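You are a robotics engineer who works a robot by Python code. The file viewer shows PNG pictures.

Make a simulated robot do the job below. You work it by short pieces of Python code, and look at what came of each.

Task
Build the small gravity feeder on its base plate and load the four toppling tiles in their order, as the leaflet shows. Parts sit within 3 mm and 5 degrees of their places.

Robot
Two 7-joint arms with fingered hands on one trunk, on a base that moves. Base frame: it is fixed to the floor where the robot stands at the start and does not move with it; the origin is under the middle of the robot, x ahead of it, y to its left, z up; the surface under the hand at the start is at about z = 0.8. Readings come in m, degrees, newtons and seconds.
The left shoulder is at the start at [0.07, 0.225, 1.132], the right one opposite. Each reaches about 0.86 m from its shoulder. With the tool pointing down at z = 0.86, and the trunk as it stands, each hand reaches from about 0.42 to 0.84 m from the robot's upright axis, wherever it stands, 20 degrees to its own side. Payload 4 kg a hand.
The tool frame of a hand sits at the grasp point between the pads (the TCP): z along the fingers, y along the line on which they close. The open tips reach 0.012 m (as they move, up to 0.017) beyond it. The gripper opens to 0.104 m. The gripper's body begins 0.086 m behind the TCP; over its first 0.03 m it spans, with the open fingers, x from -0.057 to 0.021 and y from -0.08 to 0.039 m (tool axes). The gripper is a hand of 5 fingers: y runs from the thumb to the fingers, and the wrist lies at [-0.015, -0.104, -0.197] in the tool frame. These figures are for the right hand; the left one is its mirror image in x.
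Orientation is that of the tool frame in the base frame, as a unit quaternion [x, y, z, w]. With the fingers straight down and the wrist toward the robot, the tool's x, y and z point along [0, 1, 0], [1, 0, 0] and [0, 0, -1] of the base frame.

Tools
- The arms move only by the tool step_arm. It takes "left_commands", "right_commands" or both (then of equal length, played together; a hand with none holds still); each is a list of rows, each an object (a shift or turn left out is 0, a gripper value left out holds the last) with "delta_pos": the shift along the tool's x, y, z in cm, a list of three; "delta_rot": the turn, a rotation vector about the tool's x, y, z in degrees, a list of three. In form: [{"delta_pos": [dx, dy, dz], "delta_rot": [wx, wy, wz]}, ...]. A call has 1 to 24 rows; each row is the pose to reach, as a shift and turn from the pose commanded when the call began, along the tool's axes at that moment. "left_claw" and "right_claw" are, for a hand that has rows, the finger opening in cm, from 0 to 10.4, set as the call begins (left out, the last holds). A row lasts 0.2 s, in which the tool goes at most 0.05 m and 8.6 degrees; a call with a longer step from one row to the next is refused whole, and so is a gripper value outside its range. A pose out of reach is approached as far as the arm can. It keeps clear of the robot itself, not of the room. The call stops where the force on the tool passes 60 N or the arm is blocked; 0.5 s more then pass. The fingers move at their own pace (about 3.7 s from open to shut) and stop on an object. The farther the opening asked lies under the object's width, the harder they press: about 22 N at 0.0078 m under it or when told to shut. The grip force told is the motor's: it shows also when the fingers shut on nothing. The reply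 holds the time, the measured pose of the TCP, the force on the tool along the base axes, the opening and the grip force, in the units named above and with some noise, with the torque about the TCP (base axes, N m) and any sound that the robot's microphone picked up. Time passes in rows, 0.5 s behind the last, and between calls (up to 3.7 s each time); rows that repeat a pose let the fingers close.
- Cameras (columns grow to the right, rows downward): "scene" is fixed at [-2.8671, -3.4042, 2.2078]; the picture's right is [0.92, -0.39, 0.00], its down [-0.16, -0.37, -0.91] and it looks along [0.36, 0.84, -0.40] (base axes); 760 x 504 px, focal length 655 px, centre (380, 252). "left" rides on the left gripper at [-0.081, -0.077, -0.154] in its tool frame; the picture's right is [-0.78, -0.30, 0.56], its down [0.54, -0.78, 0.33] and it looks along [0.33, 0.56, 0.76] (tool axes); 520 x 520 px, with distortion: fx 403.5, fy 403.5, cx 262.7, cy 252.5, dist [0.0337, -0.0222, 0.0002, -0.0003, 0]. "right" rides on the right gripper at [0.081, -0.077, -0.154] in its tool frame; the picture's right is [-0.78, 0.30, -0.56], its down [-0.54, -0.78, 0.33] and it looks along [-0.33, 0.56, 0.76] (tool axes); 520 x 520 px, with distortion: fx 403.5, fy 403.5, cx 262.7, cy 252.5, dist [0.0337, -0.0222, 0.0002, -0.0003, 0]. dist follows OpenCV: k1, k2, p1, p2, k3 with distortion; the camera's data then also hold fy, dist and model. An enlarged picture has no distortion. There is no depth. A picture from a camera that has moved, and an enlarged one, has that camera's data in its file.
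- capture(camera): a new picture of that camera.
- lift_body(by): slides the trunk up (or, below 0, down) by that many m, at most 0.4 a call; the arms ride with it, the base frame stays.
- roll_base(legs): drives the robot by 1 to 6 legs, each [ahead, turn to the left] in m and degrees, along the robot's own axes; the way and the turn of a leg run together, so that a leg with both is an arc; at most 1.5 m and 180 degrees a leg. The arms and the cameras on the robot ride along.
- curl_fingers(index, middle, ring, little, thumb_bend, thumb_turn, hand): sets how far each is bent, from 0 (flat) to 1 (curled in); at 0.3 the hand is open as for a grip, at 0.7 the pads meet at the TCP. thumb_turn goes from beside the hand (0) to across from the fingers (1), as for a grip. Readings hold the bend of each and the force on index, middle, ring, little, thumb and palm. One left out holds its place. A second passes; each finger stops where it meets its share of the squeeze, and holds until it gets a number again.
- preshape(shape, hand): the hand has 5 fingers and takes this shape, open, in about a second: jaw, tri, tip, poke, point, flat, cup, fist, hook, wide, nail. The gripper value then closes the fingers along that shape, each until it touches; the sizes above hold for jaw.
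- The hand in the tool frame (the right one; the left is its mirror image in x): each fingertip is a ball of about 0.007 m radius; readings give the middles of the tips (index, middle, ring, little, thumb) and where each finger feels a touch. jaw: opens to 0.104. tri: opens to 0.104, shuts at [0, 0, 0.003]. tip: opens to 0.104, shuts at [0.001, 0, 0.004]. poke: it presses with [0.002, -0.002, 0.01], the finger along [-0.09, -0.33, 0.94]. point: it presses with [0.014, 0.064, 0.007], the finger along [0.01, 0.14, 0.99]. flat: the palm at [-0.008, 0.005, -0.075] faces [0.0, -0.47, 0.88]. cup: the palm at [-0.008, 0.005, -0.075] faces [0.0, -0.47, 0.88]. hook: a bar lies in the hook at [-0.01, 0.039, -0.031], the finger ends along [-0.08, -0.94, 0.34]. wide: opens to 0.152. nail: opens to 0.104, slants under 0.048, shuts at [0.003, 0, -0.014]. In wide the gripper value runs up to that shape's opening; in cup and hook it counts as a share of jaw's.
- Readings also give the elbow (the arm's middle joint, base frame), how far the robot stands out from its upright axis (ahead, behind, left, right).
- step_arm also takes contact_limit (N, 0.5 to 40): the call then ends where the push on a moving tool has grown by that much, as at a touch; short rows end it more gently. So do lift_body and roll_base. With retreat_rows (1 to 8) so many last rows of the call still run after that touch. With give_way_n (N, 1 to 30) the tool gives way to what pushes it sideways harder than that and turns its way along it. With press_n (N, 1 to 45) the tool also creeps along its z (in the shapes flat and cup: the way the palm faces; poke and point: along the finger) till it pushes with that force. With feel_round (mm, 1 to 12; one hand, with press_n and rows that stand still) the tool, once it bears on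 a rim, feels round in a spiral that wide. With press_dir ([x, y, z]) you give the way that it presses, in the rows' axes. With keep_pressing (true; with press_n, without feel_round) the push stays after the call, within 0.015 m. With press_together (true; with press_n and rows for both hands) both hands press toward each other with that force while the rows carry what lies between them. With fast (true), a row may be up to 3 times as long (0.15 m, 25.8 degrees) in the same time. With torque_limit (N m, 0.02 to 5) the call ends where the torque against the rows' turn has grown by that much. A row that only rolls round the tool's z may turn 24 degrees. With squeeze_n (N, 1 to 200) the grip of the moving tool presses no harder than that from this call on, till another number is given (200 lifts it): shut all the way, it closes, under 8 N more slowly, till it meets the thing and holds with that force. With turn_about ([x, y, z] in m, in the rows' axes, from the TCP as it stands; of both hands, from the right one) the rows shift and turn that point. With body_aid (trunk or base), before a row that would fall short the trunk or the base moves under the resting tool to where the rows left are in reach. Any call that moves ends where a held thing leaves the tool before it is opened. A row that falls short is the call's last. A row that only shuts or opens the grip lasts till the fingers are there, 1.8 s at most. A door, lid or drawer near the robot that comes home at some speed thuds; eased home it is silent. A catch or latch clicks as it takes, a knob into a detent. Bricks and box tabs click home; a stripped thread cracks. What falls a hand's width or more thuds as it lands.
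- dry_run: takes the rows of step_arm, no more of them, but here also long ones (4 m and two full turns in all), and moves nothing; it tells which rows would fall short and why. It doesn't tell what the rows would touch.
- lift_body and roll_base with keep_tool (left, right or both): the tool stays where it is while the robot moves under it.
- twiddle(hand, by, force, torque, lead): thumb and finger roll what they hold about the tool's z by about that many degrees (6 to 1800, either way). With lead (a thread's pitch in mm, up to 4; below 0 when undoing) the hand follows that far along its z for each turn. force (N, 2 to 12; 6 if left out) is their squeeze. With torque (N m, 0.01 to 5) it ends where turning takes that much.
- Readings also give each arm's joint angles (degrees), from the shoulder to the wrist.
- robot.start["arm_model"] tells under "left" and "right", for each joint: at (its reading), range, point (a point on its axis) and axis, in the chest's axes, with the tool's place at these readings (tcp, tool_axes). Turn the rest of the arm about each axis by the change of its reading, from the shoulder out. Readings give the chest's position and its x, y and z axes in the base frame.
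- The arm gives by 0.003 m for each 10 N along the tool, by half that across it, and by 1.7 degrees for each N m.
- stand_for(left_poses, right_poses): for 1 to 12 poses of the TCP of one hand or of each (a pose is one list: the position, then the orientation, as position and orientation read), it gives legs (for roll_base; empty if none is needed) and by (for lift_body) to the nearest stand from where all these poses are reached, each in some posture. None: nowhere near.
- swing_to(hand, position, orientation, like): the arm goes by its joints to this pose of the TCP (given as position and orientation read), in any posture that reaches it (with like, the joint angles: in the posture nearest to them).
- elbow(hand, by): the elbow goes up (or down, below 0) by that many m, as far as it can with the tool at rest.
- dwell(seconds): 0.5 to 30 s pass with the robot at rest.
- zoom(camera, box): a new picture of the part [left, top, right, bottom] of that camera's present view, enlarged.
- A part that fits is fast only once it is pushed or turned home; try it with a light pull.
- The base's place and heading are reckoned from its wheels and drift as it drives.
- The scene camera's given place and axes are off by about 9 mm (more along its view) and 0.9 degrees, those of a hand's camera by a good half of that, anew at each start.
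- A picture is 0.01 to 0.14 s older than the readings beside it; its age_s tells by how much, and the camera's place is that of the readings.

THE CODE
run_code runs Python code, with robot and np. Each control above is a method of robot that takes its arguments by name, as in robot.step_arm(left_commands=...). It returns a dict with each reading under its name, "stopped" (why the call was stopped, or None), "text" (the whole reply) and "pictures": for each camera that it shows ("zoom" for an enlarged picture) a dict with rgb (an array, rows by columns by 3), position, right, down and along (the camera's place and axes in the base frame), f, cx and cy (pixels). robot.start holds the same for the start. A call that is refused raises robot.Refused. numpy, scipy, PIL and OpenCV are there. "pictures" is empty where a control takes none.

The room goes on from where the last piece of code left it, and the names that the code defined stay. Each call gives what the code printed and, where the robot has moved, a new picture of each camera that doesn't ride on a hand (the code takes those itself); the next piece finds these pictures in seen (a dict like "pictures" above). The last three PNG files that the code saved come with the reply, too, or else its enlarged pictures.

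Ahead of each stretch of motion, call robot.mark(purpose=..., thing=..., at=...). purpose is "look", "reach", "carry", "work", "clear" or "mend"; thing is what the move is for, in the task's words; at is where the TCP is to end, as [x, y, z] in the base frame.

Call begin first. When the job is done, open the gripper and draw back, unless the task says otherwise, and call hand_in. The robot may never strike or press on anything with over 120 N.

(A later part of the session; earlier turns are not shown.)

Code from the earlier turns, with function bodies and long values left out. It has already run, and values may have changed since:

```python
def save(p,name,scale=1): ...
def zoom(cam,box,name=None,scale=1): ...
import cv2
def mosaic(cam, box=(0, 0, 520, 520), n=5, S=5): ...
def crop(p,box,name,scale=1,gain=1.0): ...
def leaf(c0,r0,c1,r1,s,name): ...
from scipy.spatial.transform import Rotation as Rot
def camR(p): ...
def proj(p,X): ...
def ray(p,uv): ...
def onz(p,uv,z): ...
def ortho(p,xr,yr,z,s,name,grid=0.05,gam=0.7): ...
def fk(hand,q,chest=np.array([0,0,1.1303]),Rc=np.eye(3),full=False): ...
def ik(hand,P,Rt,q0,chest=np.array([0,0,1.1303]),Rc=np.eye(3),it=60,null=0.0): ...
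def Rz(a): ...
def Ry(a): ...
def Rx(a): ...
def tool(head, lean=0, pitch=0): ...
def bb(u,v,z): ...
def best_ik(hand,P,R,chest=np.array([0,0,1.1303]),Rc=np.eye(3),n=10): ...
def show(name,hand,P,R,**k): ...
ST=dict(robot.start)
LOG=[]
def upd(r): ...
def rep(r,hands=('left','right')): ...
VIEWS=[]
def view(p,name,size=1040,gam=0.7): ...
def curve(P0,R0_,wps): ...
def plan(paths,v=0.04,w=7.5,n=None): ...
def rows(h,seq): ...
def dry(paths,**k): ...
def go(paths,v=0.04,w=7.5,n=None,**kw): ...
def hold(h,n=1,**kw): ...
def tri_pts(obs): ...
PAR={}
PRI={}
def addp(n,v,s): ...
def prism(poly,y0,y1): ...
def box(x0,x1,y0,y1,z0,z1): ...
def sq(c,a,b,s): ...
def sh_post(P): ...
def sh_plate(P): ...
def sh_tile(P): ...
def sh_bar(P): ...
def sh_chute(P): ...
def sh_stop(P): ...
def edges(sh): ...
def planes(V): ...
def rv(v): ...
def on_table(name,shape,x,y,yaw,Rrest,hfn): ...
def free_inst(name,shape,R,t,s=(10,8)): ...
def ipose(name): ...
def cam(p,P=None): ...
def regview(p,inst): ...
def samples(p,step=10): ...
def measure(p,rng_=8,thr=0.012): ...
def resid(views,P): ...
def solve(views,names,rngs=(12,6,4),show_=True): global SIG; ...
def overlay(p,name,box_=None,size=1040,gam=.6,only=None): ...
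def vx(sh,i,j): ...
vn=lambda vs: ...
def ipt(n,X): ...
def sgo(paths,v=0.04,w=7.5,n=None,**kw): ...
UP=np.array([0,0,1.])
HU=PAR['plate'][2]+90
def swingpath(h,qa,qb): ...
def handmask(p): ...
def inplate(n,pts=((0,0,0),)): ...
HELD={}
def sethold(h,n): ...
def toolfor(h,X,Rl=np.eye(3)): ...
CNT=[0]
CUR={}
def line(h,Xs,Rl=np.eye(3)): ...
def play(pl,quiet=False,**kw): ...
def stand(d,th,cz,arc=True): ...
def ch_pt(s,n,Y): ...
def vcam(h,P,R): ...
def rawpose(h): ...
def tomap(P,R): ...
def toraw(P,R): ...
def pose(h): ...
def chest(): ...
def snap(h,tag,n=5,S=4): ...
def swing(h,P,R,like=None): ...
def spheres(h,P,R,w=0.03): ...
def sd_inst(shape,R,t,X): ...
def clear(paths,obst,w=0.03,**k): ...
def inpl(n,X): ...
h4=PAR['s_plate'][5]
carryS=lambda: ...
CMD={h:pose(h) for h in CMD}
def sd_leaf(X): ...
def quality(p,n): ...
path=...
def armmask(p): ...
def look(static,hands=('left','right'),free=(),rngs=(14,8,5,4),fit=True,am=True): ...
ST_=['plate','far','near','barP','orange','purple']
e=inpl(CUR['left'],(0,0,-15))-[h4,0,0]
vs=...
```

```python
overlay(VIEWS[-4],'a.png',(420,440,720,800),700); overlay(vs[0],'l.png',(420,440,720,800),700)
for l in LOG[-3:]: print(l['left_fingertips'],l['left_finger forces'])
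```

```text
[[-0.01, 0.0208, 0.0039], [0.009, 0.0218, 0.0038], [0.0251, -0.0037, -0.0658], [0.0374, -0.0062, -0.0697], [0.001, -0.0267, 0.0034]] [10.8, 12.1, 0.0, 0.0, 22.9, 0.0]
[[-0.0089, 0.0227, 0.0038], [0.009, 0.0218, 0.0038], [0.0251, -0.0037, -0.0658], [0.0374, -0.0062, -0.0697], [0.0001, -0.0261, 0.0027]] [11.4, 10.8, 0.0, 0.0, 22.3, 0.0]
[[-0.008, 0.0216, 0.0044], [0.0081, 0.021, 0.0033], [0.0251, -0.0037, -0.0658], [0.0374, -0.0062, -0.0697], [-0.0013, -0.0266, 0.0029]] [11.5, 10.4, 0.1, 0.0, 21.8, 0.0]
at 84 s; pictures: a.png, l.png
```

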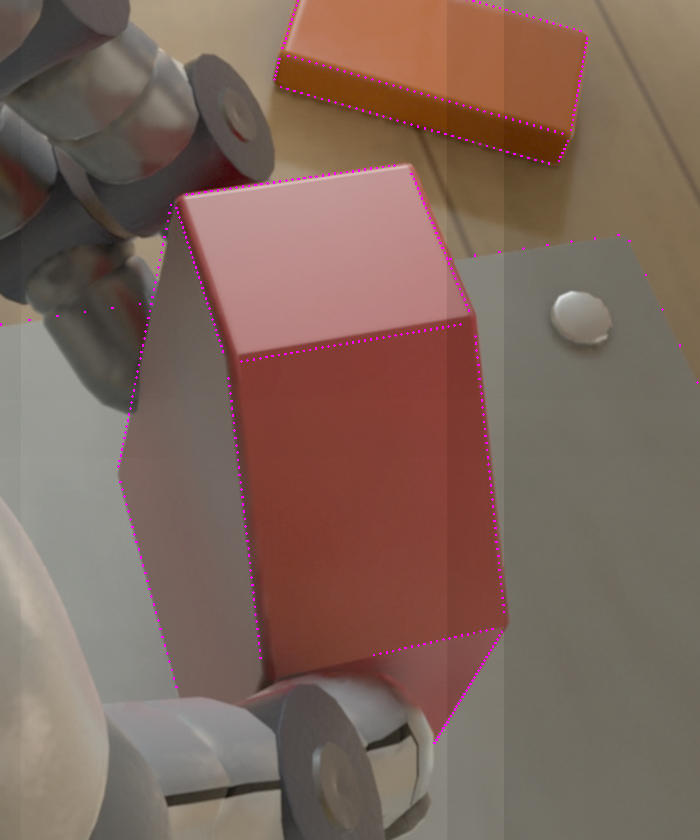

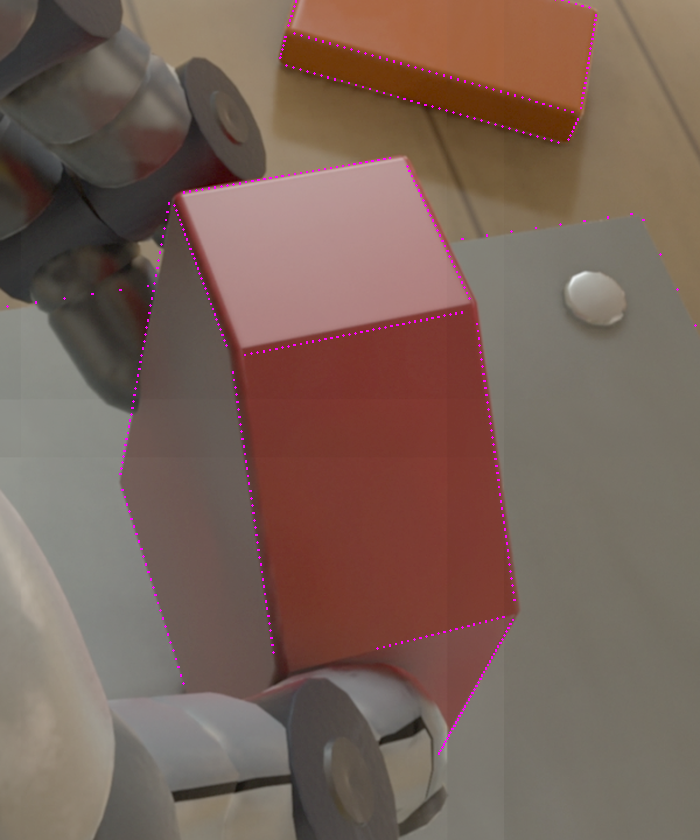

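```python
z0=pose('left')[0][2]
r=play(line('left',[(h4-.25,-.05,z) for z in [16.3,15.6,14.6,13.2,10.5,8,5.5,3,1,-.3,-1.3]],rv([0,.4,.6])),contact_limit=5)
print('sunk',(z0-pose('left')[0][2])*1e3)
vs=look(ST_); inplate(CUR['left'],[(0,0,0),(0,0,-15)])
overlay(vs[1],'r.png',(0,350,600,950),800)
```

```text
left err mm [1.1 0.8 1.3] deg [ 0.47 -0.02  0.37] mean F None 
t 86.0 stopped: None
  left joints allow a turn about the tool's z of: [30.0, -160.0]
  robot x, y, heading: [0.1837, -0.0306, -19.7]
  chest position: [0.1873, -0.0333, 1.2789]
   left position [0.5239, -0.2106, 0.8464];   left force [0.9, -0.2, 2.5];   left wrist_torque [0.09, -0.04, -0.05];   left width 0.0296;   left grip_force 21.7;   left finger forces [11.3, 10.8, 0.0, 0.0, 22.7, 0.0];   left joint angles [45.2, 6.9, -66.0, 56.8, 101.2, -84.0, -42.9];   left elbow [0.5608, 0.0949, 1.0521];
sunk 17.599999999999948
view corr [array([ 0.06,  0.26, -0.31,  0.02,  0.01, -0.05]), array([-0.31,  0.54, -0.14, -0.04, -0.05, -0.02])]
l_19 rot [-0.34  0.01 -0.18] [array([136.16,  -0.11,   0.34]), array([136.16,  -0.2 , -14.66])]
at 86 s; pictures: scene, r.png
```

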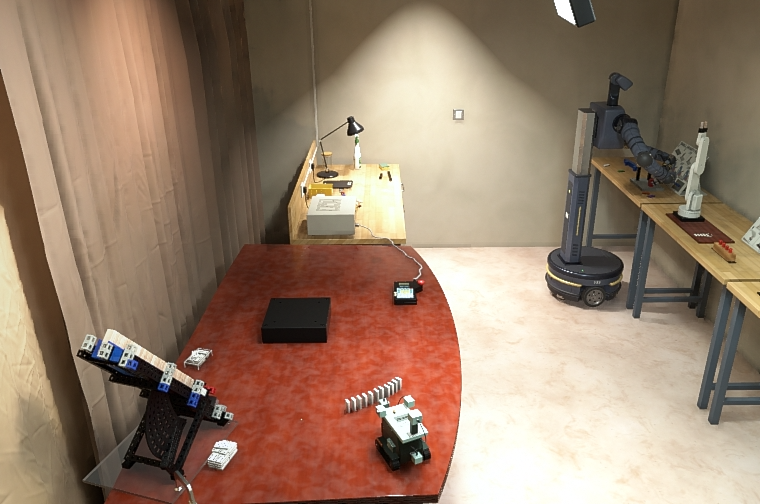

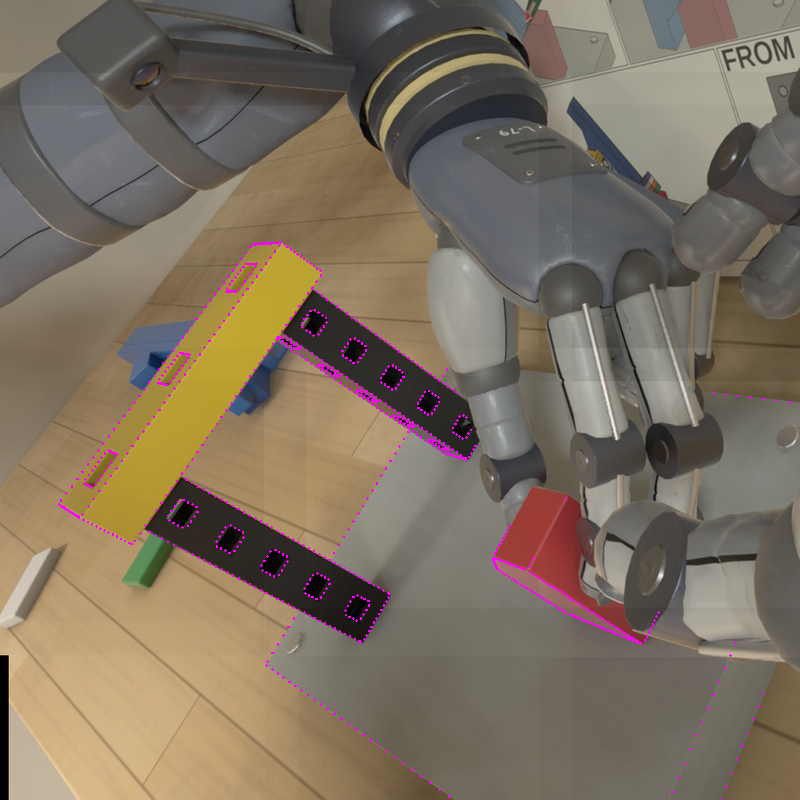

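```python
Rp,tp=ipose('plate'); free_inst('stopP',sh_stop,Rp,ipt('plate',(h4,0,0)),(0.5,1))
HELD.pop('left',None)
def chute_grasp():
    P=ipt('chute',ch_pt(110,5,0)); P[2]=.8316; return P,tool(PAR['chute'][2]+40,0,-5)
gC,RC=chute_grasp(); Ro,to=ipose('chute')
relL=(sh_chute,RC.T@Ro,RC.T@(to-gC))
Rr_=tool(HU,50); relR=(sh_chute,Rr_.T@Rp,Rr_.T@(tp-ipt('plate',ch_pt(69,8.5,0))))
P0,R0l=CMD['left']
toC=[(P0+UP*.05,R0l),(ipt('plate',(60,0,190)),tool(-105,-12)),(ipt('plate',(-120,30,190)),tool(-70,0)),(gC+UP*.05,RC)]
clear({'left':toC},['far','near','barP','stopP','chute'],w=.056,v=.02)
HELD['left']=relL; HELD['right']=relR
for X,Rl in [((-110,20,150),np.eye(3)),((-110,40,150),Rx(-20)),((-90,40,150),Rz(-15)@Rx(-20)),((-90,40,170),Rz(-15)@Rx(-20)@Ry(-15))]:
    a=toolfor('left',X,Rl); b=toolfor('right',X,Rl)
    Xa,ra=spheres('left',*a,.022); Xb,rb=spheres('right',*b,.052); D=np.linalg.norm(Xa[:,None]-Xb[None],axis=2)-ra[:,None]-rb[None]
    print(X,'hand-hand',D.min().round(4),np.unravel_index(D.argmin(),D.shape),'leaf',(sd_leaf(Xb)-rb).min().round(3))
    show('  L','left',*a,n=5,**chest()); show('  R','right',*b,n=5,**chest())
    print(robot.dry_run(left_commands=rows('left',plan({'left':toC+[(gC,RC),(gC+UP*.08,RC),a]},n=24)['left']))['text'].split('\n')[0])
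    print(robot.dry_run(right_commands=rows('right',plan({'right':[(b[0]-b[1][:,2]*.08,b[1]),b,toolfor('right',(0,0,70)),toolfor('right',(0,0,0))]},n=24)['right']))['text'].split('\n')[0])
HELD.clear()
```

```text
left 38 rows {'leaf': (24.7, 0, 22), 'table': (35.2, 0, 1), 'far': (33.5, 0, 28), 'barP': (22.7, 0, 28), 'stopP': (4.0, 0, 2), 'chute': (40.3, 37, 2)} q [ 20.  85. -55. 100.  40. -20.  50.]
(-110, 20, 150) hand-hand 0.0082 (np.int64(5), np.int64(15)) leaf 0.182
  L left 5 (12, array([   2.,   68.,  -61.,  132., -117.,  -53.,   88.]), array([0.44, 0.43, 1.14]))
  R right 0 None
every row is in reach
right hand would fall short: row 9, 10, 11 (row 9: joint 4 at its end (1 is at the shoulder); short by 0.019 m and 2.0 degrees; another posture of the arm reaches the last pose; with body_aid the robot looks for a place from which the rows are in reach)
(-110, 40, 150) hand-hand 0.0082 (np.int64(5), np.int64(15)) leaf 0.131
  L left 3 (7, array([-18.,  47., -16., 137., -49.,  -7.,  37.]), array([0.36, 0.39, 1.05]))
  R right 2 (28, array([ 49.,  19., -63., 116.,  38., -72., 108.]), array([ 0.38, -0.44,  1.08]))
every row is in reach
right hand would fall short: row 15, 16, 17, 18, 19, 20, 21, 22, 23, 24 (row 15: the arm would meet the other arm; short by 0.005 m and 0.0 degrees; another posture of the arm reaches the last pose; with body_aid the robot looks for a place from which the rows are in reach)
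(-90, 40, 150) hand-hand 0.0082 (np.int64(5), np.int64(15)) leaf 0.152
  L left 4 (10, array([-13.,  54., -18., 134.,  -6.,   8.,   4.]), array([0.39, 0.41, 1.08]))
  R right 4 (17, array([ 29.,   9., -50., 127.,  15., -91., 107.]), array([ 0.32, -0.36,  1.  ]))
every row is in reach
every row is in reach
(-90, 40, 170) hand-hand 0.0082 (np.int64(5), np.int64(15)) leaf 0.16
  L left 5 (10, array([-18.,  47.,  -7., 134.,  -6.,   9.,  15.]), array([0.36, 0.4 , 1.06]))
  R right 3 (28, array([  93.,   16.,  -95.,  116., -123.,   72.,  -37.]), array([ 0.46, -0.44,  1.29]))
every row is in reach
every row is in reach
at 86 s; pictures: scene
```

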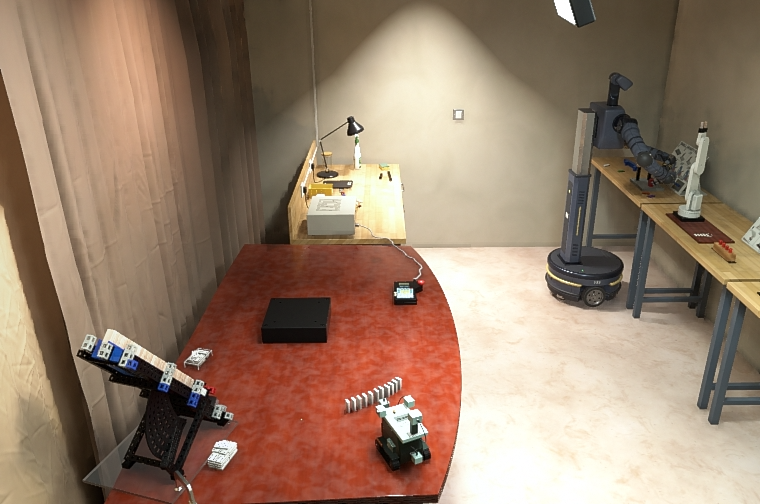

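```python
robot.mark(purpose='clear',thing='the red stop',at=(P0+UP*.05).tolist())
r=hold('left',left_claw=5.8,quiet=True); print(ST['left_width'])
robot.mark(purpose='reach',thing='the blue chute',at=gC.tolist())
toC[-1]=(gC+UP*.03,RC)
r=sgo({'left':toC},v=0.038)
vs=look(['plate','far','near','barP'],free=['stopP','chute']); inplate('stopP'); print(PAR['chute'])
overlay(vs[0],'l.png',size=900); overlay(vs[1],'r.png',(0,350,600,950),800)
```

```text
0.0585
left err mm [1.8 0.7 1.9] deg [0.16 0.22 0.  ] mean F None 
t 92.4 stopped: None
  left joints allow a turn about the tool's z of: [0.0, -160.0]
  robot x, y, heading: [0.1837, -0.0306, -19.7]
  chest position: [0.1876, -0.0332, 1.2791]
   left position [0.7949, 0.2686, 0.8635];   left force [0.7, -0.2, -0.7];   left wrist_torque [-0.02, 0.03, 0.01];   left width 0.0587;   left grip_force 0.0;   left finger forces [0.0, 0.0, 0.0, 0.0, 0.0, 0.0];   left joint angles [18.3, 83.0, -54.2, 97.8, 37.9, -19.8, 50.7];   left elbow [0.4686, 0.4534, 1.2289];
view corr [array([-0.39,  0.2 , -0.21,  0.08,  0.06,  0.05]), array([-0.6 ,  0.61, -0.23, -0.02, -0.06, -0.06])]
stopP rot [-0.37 -0.7   0.23] [array([136.2 ,  -0.23,  -0.01])]
[669.4431 241.448  -57.5912]
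at 92 s; pictures: scene, l.png, r.png
```

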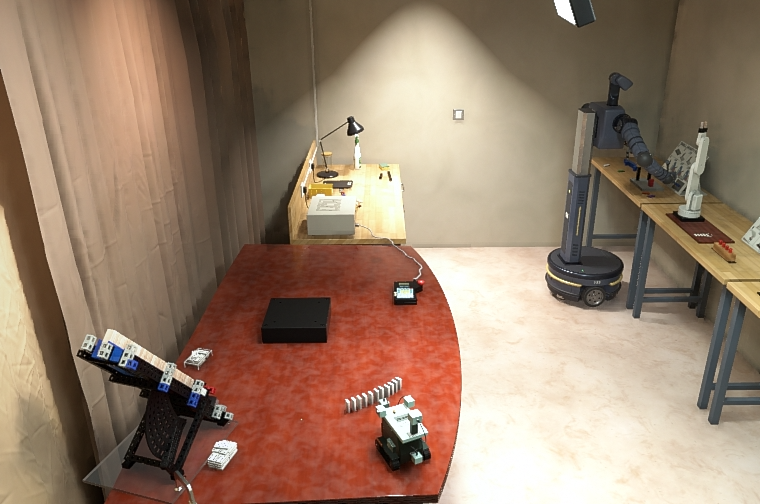

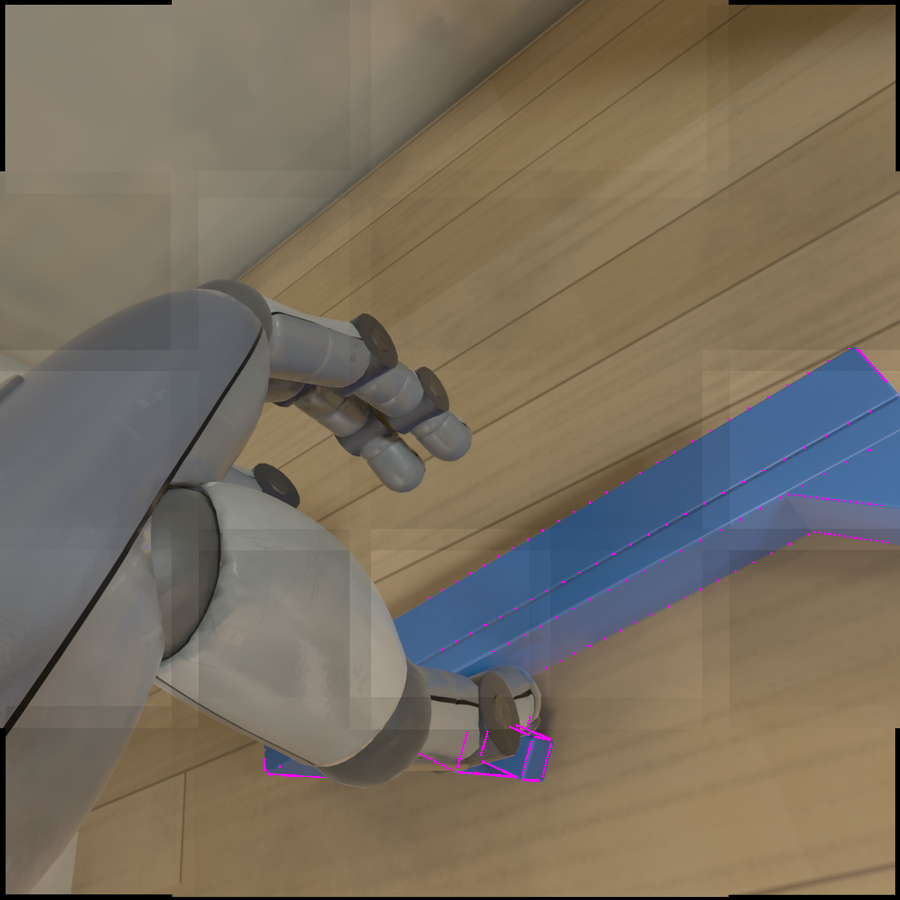

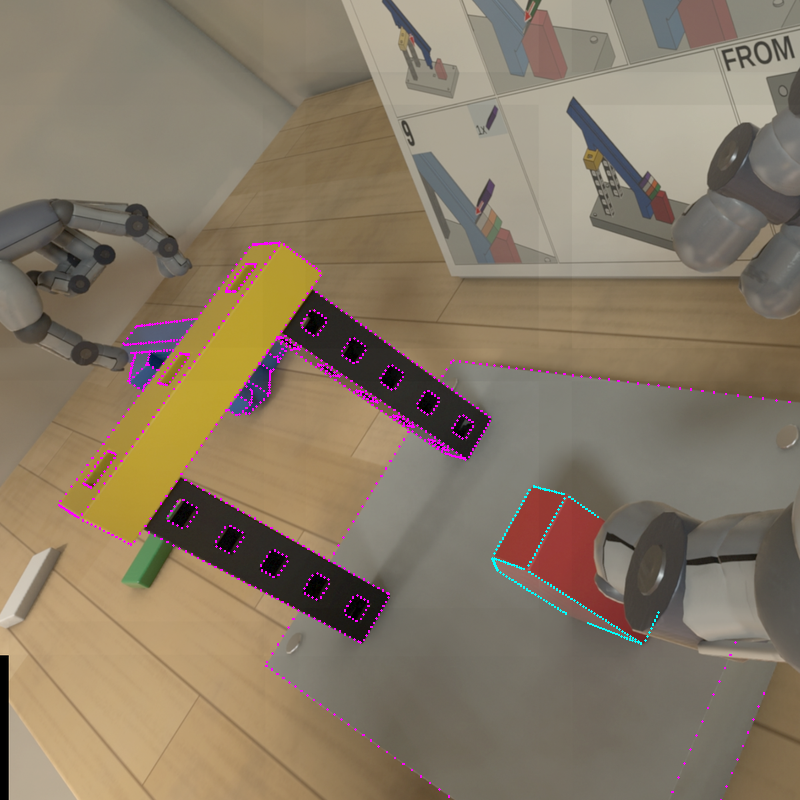

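```python
gC,RC=chute_grasp()
r=sgo({'left':[(gC-np.array([.5,.6,1.4])*1e-3,RC)]},v=0.012,left_claw=4.6)
vs=look([],hands=['left'],free=['chute']); print(PAR['chute'],quality(vs[0],'chute'))
def tips_in_chute(h,n):
    Ro,to=ipose(n); P,R=pose(h); T=(P+np.array(ST[h+'_fingertips'])[[0,1,4]]@R.T-to)@Ro*1e3-[110,0,30]
    a=np.radians(50); return np.c_[-T[:,0]*np.cos(a)+T[:,2]*np.sin(a),T[:,0]*np.sin(a)+T[:,2]*np.cos(a),T[:,1]].round(1)
print(tips_in_chute('left','chute')); overlay(vs[0],'l.png',size=800)
```

```text
left err mm [0.3 0.6 3.1] deg [ 0.32  0.19 -0.1 ] mean F None 
t 93.9 stopped: None
  left joints allow a turn about the tool's z of: [0.0, -170.0]
  robot x, y, heading: [0.1837, -0.0306, -19.7]
  chest position: [0.1876, -0.0332, 1.2791]
   left position [0.7916, 0.2682, 0.8333];   left force [0.0, 0.3, -0.7];   left wrist_torque [-0.01, -0.01, 0.01];   left width 0.0469;   left grip_force 0.1;   left finger forces [0.0, 0.1, 0.0, 0.1, 0.1, 0.2];   left joint angles [15.8, 79.2, -53.7, 93.9, 32.8, -17.9, 53.1];   left elbow [0.4683, 0.4461, 1.207];
view corr [array([ 0.  , -0.  , -0.74, -0.03,  0.04,  0.  ])]
[668.4028 244.4624 -59.3521] 0.2792452830188679
[[103.3  35.4 -15.4]
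 [120.7  35.1 -16.1]
 [109.8 -25.1 -11.9]]
at 94 s; pictures: scene, l.png
```

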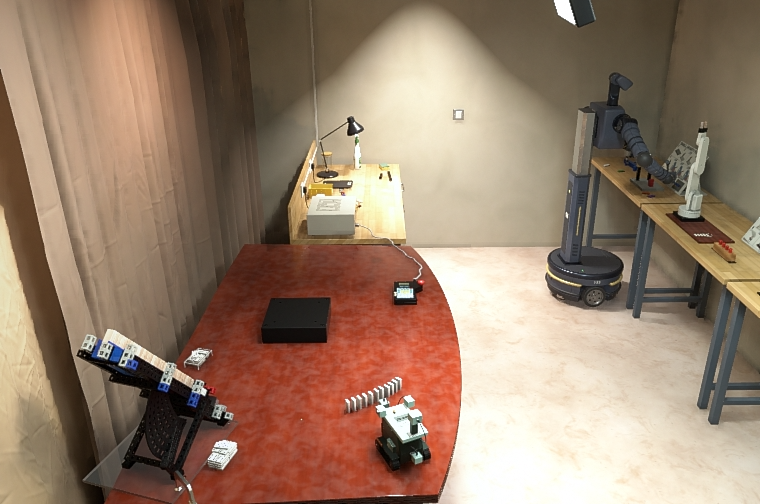

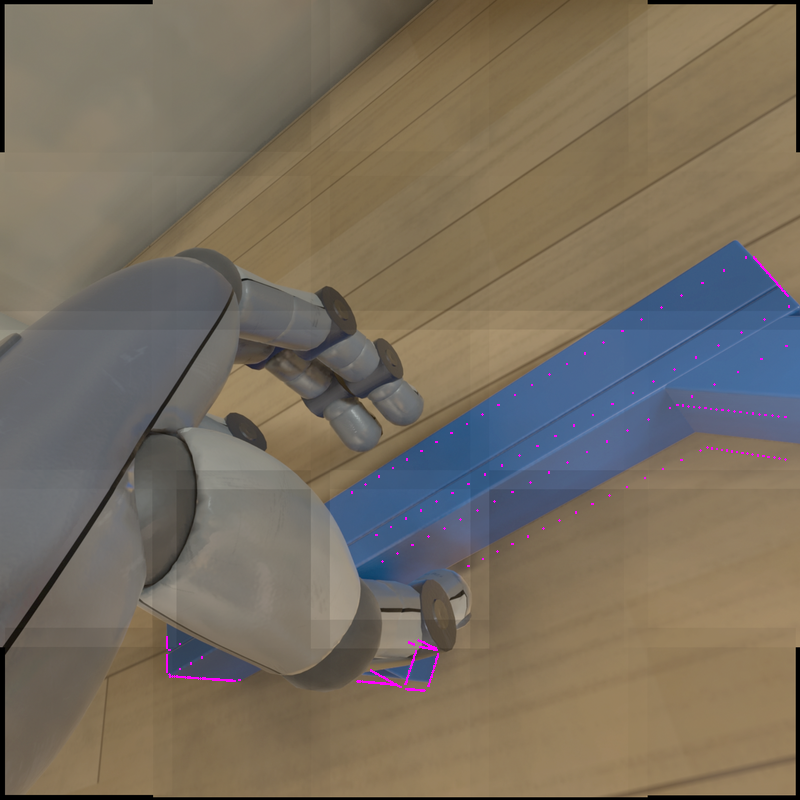

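```python
p=vs[0]; PAR['chute'][:]=[669.44,241.45,-57.59]; PAR['v%d'%p['id']][:]=0; overlay(p,'a.png',size=800)
p['pts']=[('chute',vx(sh_chute,1,1),(739*1.3,240*1.3)),('chute',vx(sh_chute,0,0),(797*1.3,307*1.3)),('chute',vx(sh_chute,0,3),(167*1.3,676*1.3))]
p['pts']=p['pts'][::2]
solve([p],['chute']+vn([p]),rngs=(0,8,5,4)); p['pts']=[]; print(quality(p,'chute'))
print(tips_in_chute('left','chute')); overlay(p,'l.png',size=800)
```

```text
chute [671.82 240.13 -57.7 ] +- [0.45 0.49 0.09]
v51 [ 0.    0.   -1.12  0.03  0.04 -0.  ] +- [0.4  0.4  0.17 0.06 0.07 0.08]
0.8625954198473282
[[102.4  32.4 -15.4]
 [119.8  32.5 -16.1]
 [110.6 -27.9 -11.9]]
at 94 s; pictures: a.png, l.png
```

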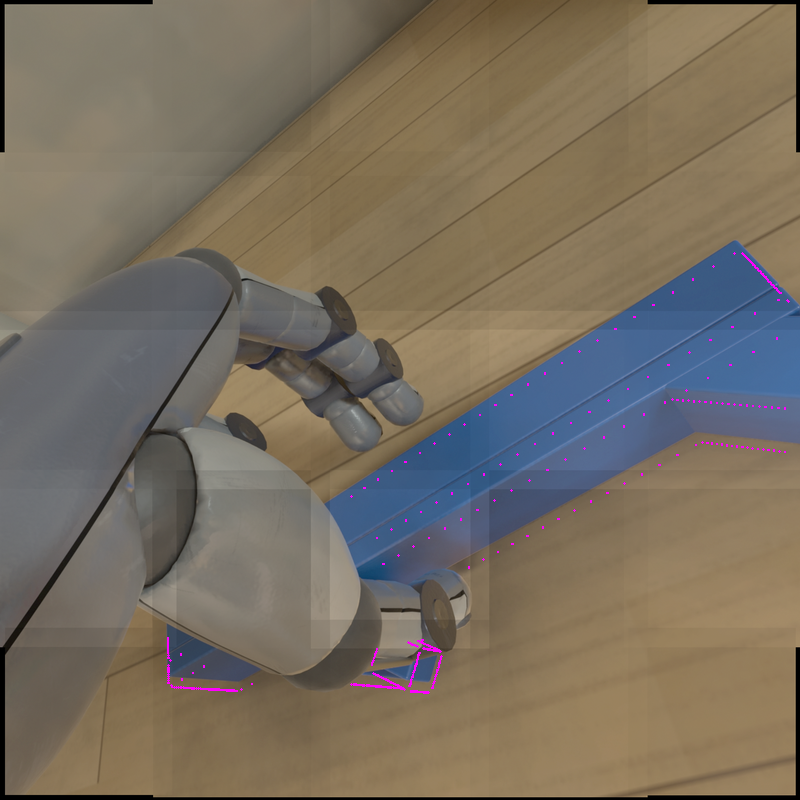

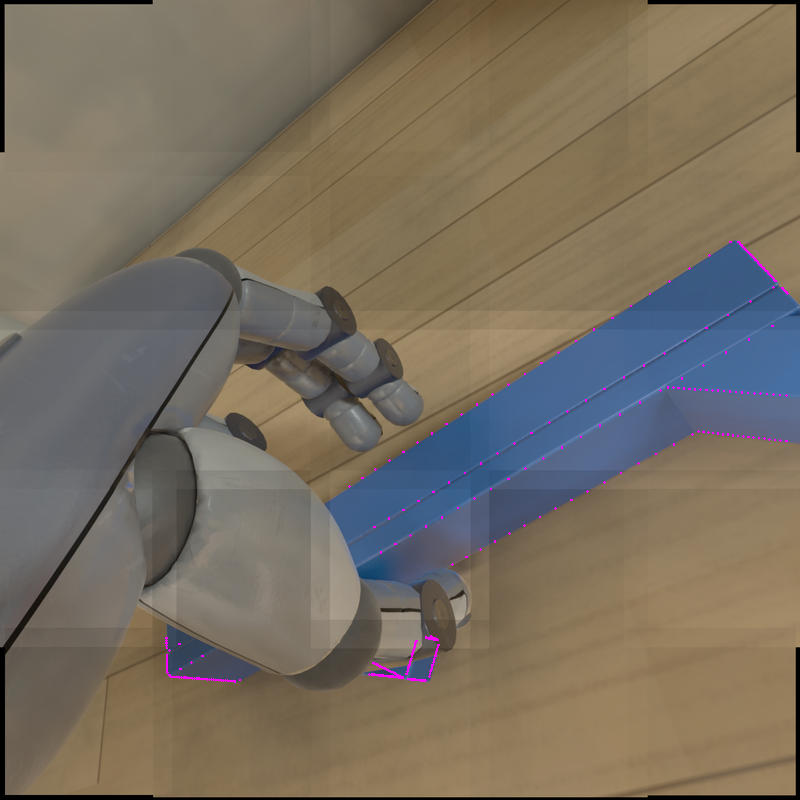

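```python
P,R=CMD['left']; t_=(P+np.r_[R[:2,1],0]*.0028-UP*.0016,R)
r=play({'left':[t_]*7},left_claw=0); print(r.get('left_touch'))
sethold('left','chute'); Ro,to=ipose('chute')
vs=look([],hands=['left'],rngs=(24,14,8,5,4)); n=CUR['left']
Rn,tn=ipose(n); print(Rot.from_matrix(Ro.T@Rn).as_rotvec(degrees=True),quality(vs[0],n)); print(tips_in_chute('left',n))
overlay(vs[0],'l.png',size=900); zoom('right',[10,250,110,350],'r.png',1.5)
```

```text
left err mm [0.7 0.8 3.3] deg [ 0.32  0.19 -0.1 ] mean F [0.23, -0.12, 0.65] 
t 95.8 stopped: None
  left joints allow a turn about the tool's z of: [0.0, -170.0]
  robot x, y, heading: [0.1837, -0.0306, -19.7]
  chest position: [0.1871, -0.0335, 1.2791]
   left position [0.7947, 0.2676, 0.8319];   left force [-0.2, 0.1, 4.0];   left wrist_torque [0.03, 0.06, -0.01];   left width 0.0172;   left grip_force 21.8;   left finger forces [8.9, 6.3, 0.0, 0.0, 13.5, 0.0];   left joint angles [16.7, 78.7, -54.3, 93.2, 34.1, -17.9, 51.6];   left elbow [0.472, 0.4481, 1.2049];
[[-0.0091, 0.0166, -0.0143], [0.0123, 0.0072, 0.0074], None, None, [-0.0006, -0.0056, -0.0003]]
view corr [array([ 0.  , -0.01, -0.  , -0.  , -0.  ,  0.  ])]
[-1.6847  1.6154 -3.0995] 0.17223650385604114
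[[101.4  17.6 -12.9]
 [118.   17.8 -14.7]
 [108.5  -3.6 -12.4]]
at 96 s; pictures: scene, l.png, r.png
```

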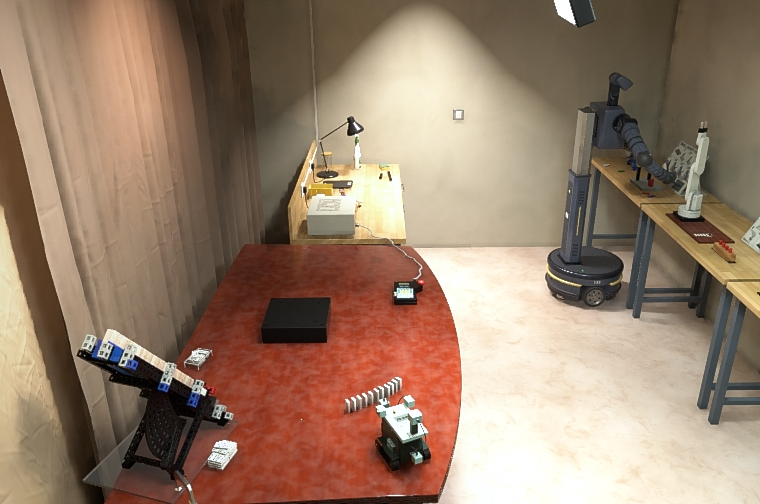

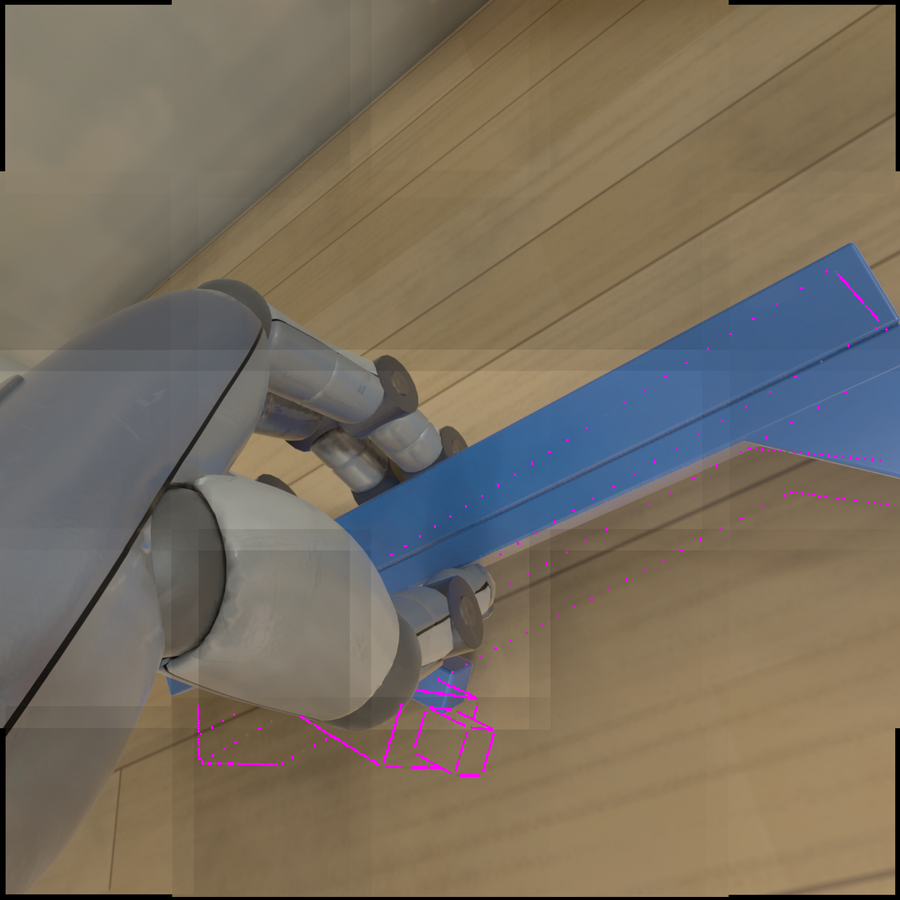

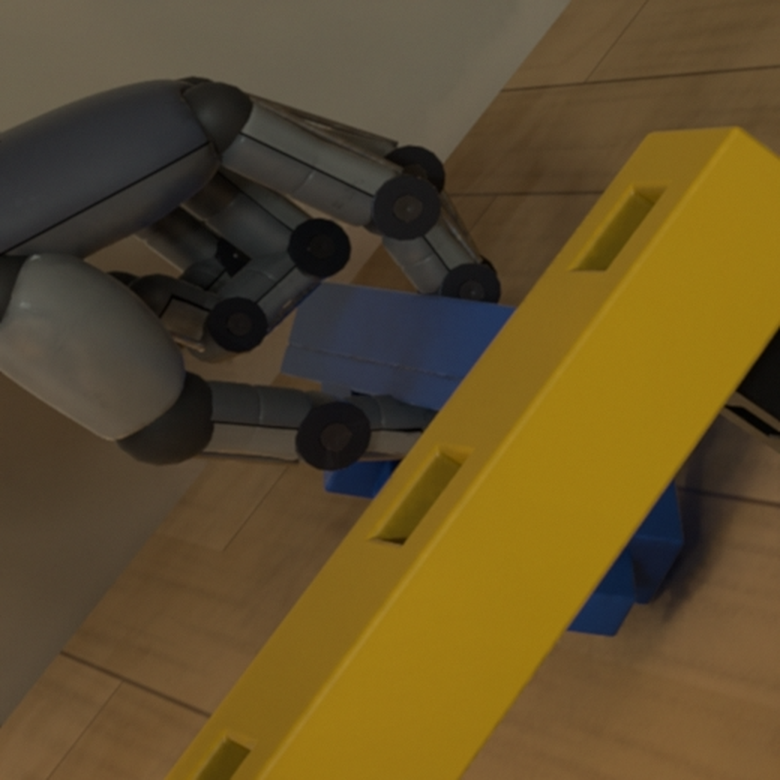

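```python
pl_=vs[0]; pr_=snap('right','hook'); regview(pr_,['plate','far','near','barP','stopP',n]); pr_['masks']=armmask(pr_)
PRI[n]=(np.zeros(6),np.array([50,50,50,30,30,30.]))
def junc(P):
    v=sh_chute(P)[0][3][3].copy(); v[2]-=1; return v
k=1040/900
pl_['pts']=[(n,vx(sh_chute,1,1),(853*k,243*k)),(n,vx(sh_chute,0,1),(900*k,321*k)),(n,junc,(745*k,441*k)),(n,vx(sh_chute,0,3),(172*k,695*k))]
pr_['pts']=[(n,vx(sh_chute,1,2),(105,572)),(n,vx(sh_chute,0,3),(95,595))]
solve([pl_,pr_],[n],rngs=(0,)); pl_['pts']=[]; pr_['pts']=[]
solve([pl_,pr_],[n]+vn([pl_,pr_]),rngs=(14,8,5,4))
Rn,tn=ipose(n); print(Rot.from_matrix(RC.T@Rn@Ro.T@RC).as_rotvec(degrees=True),quality(pl_,n)); print(tips_in_chute('left',n))
print('lowest',(np.concatenate(sh_chute(PAR)[0])*1e-3@Rn.T+tn)[:,2].min(), ST['left_fingertips'])
overlay(pl_,'l.png',size=900); overlay(pr_,'r.png',(20,500,260,740),size=800); zoom('scene',[605,140,655,175],'z.png',1.5)
```

```text
l_22 [ 11.04  10.18 -16.83  -8.11 -15.79  -7.64] +- [2.95 1.64 6.68 1.19 3.57 0.3 ]
l_22 [ 12.75   9.38 -22.77 -10.39 -19.04  -7.89] +- [0.38 0.46 0.51 0.17 0.25 0.1 ]
v52 [-0.76  0.36 -0.31  0.02  0.1   0.07] +- [0.32 0.38 0.36 0.08 0.07 0.08]
v53 [-0.66  0.66 -0.32 -0.01 -0.07 -0.08] +- [0.22 0.2  0.26 0.04 0.04 0.03]
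[-21.2944  -4.8201   7.4993] 0.8767772511848341
[[104.5   7.4   0.1]
 [121.1   6.2  -2. ]
 [109.1 -13.4  -6.8]]
lowest 0.7998047218432153 [[-0.0078, 0.0112, 0.0017], [0.0089, 0.0119, 0.001], [0.0238, -0.0066, -0.0601], [0.0368, -0.0077, -0.0665], [-0.0001, -0.0098, 0.0014]]
at 96 s; pictures: l.png, r.png, z.png
```

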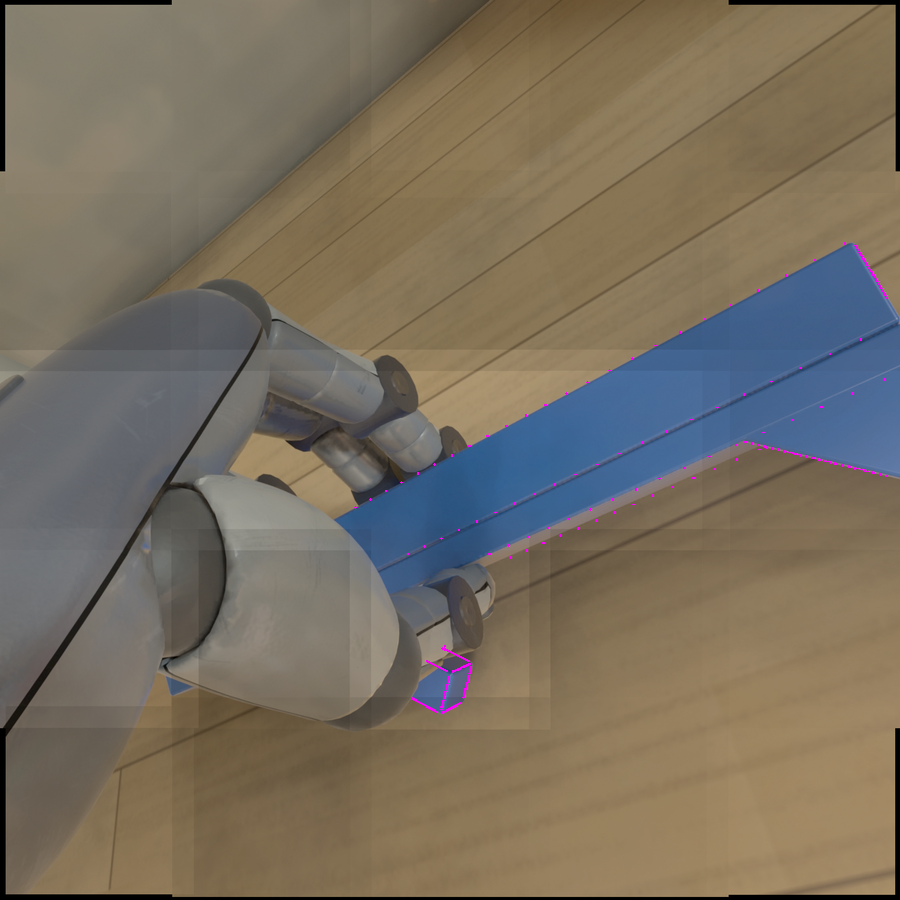

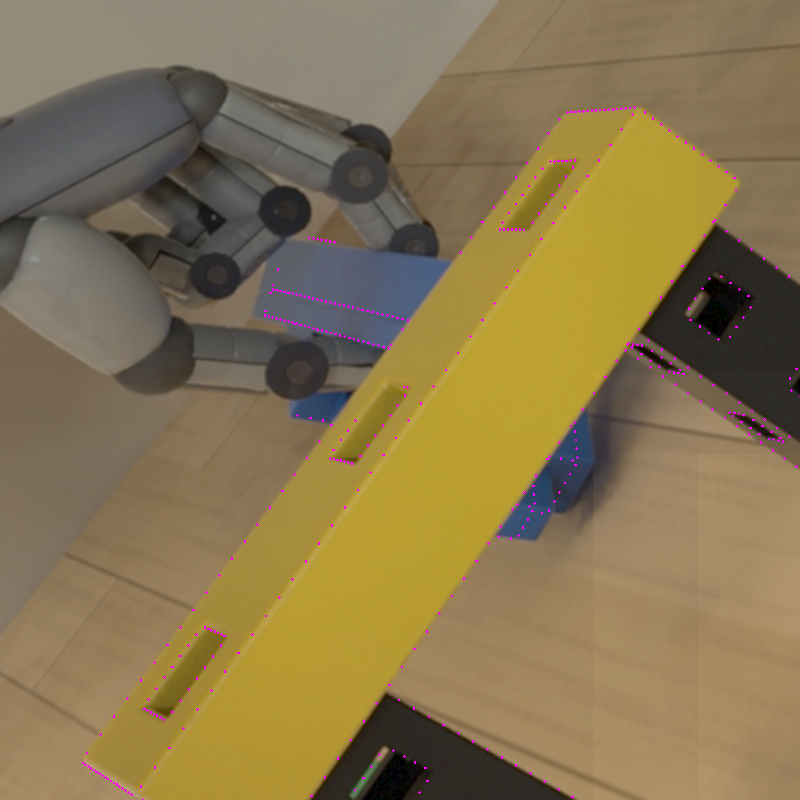

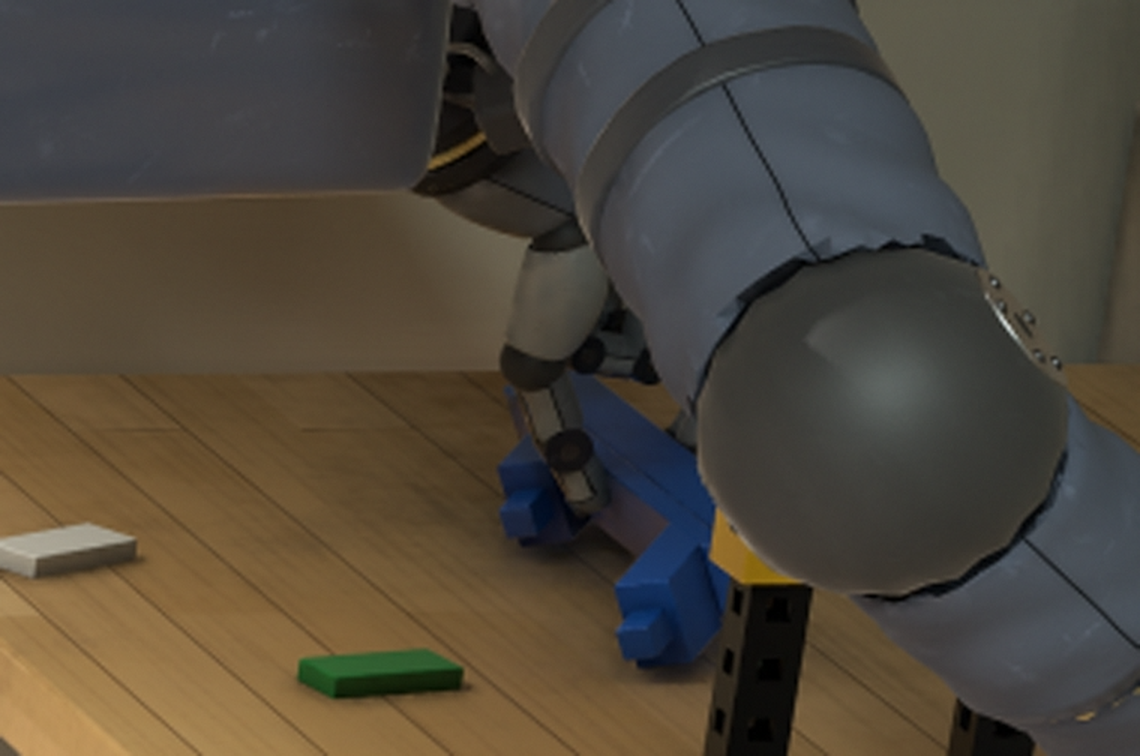

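```python
sethold('left',n)
HX,HR=(-90,40,150),Rz(-15)@Rx(-20)
robot.mark(purpose='carry',thing='the blue chute',at=toolfor('left',HX,HR)[0].tolist())
P,R=CMD['left']
r=sgo({'left':[(P+UP*.045,R)]},v=0.012); print(r.get('left_touch'))
vs=look(['plate','far','near','barP','stopP'],rngs=(30,20,12,8,5,4)); n=CUR['left']
Rn,tn=ipose(n); print(Rot.from_matrix(RC.T@Rn@Ro.T@RC).as_rotvec(degrees=True),quality(vs[0],n)); print(tips_in_chute('left',n))
overlay(vs[0],'l.png'); overlay(vs[1],'r.png',(20,460,280,720))
```

```text
left err mm [0.7 0.8 2.8] deg [ 0.32  0.19 -0.1 ] mean F None 
t 97.4 stopped: None
  left joints allow a turn about the tool's z of: [0.0, -160.0]
  robot x, y, heading: [0.1837, -0.0306, -19.7]
  chest position: [0.1876, -0.0331, 1.2791]
   left position [0.7947, 0.2676, 0.8764];   left force [-0.3, 0.2, -1.5];   left wrist_torque [0.02, -0.01, -0.02];   left width 0.0132;   left grip_force 22.1;   left finger forces [9.0, 6.9, 0.0, 0.0, 16.0, 0.0];   left joint angles [18.9, 84.3, -53.8, 99.2, 39.9, -20.6, 49.4];   left elbow [0.4629, 0.4563, 1.2367];
[[-0.0086, 0.0161, -0.0149], [0.0097, 0.0074, 0.0075], None, None, [-0.0009, -0.0062, -0.0021]]
view corr [array([-0.76,  0.38, -0.3 ,  0.06,  0.11,  0.05]), array([-0.76,  0.58, -0.28, -0.02, -0.06, -0.07])]
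[-27.2917  -3.3216   4.5517] 0.9066666666666666
[[105.8   6.1  -1.3]
 [121.7   6.7  -2.2]
 [111.1 -11.  -11. ]]
at 97 s; pictures: scene, l.png, r.png
```

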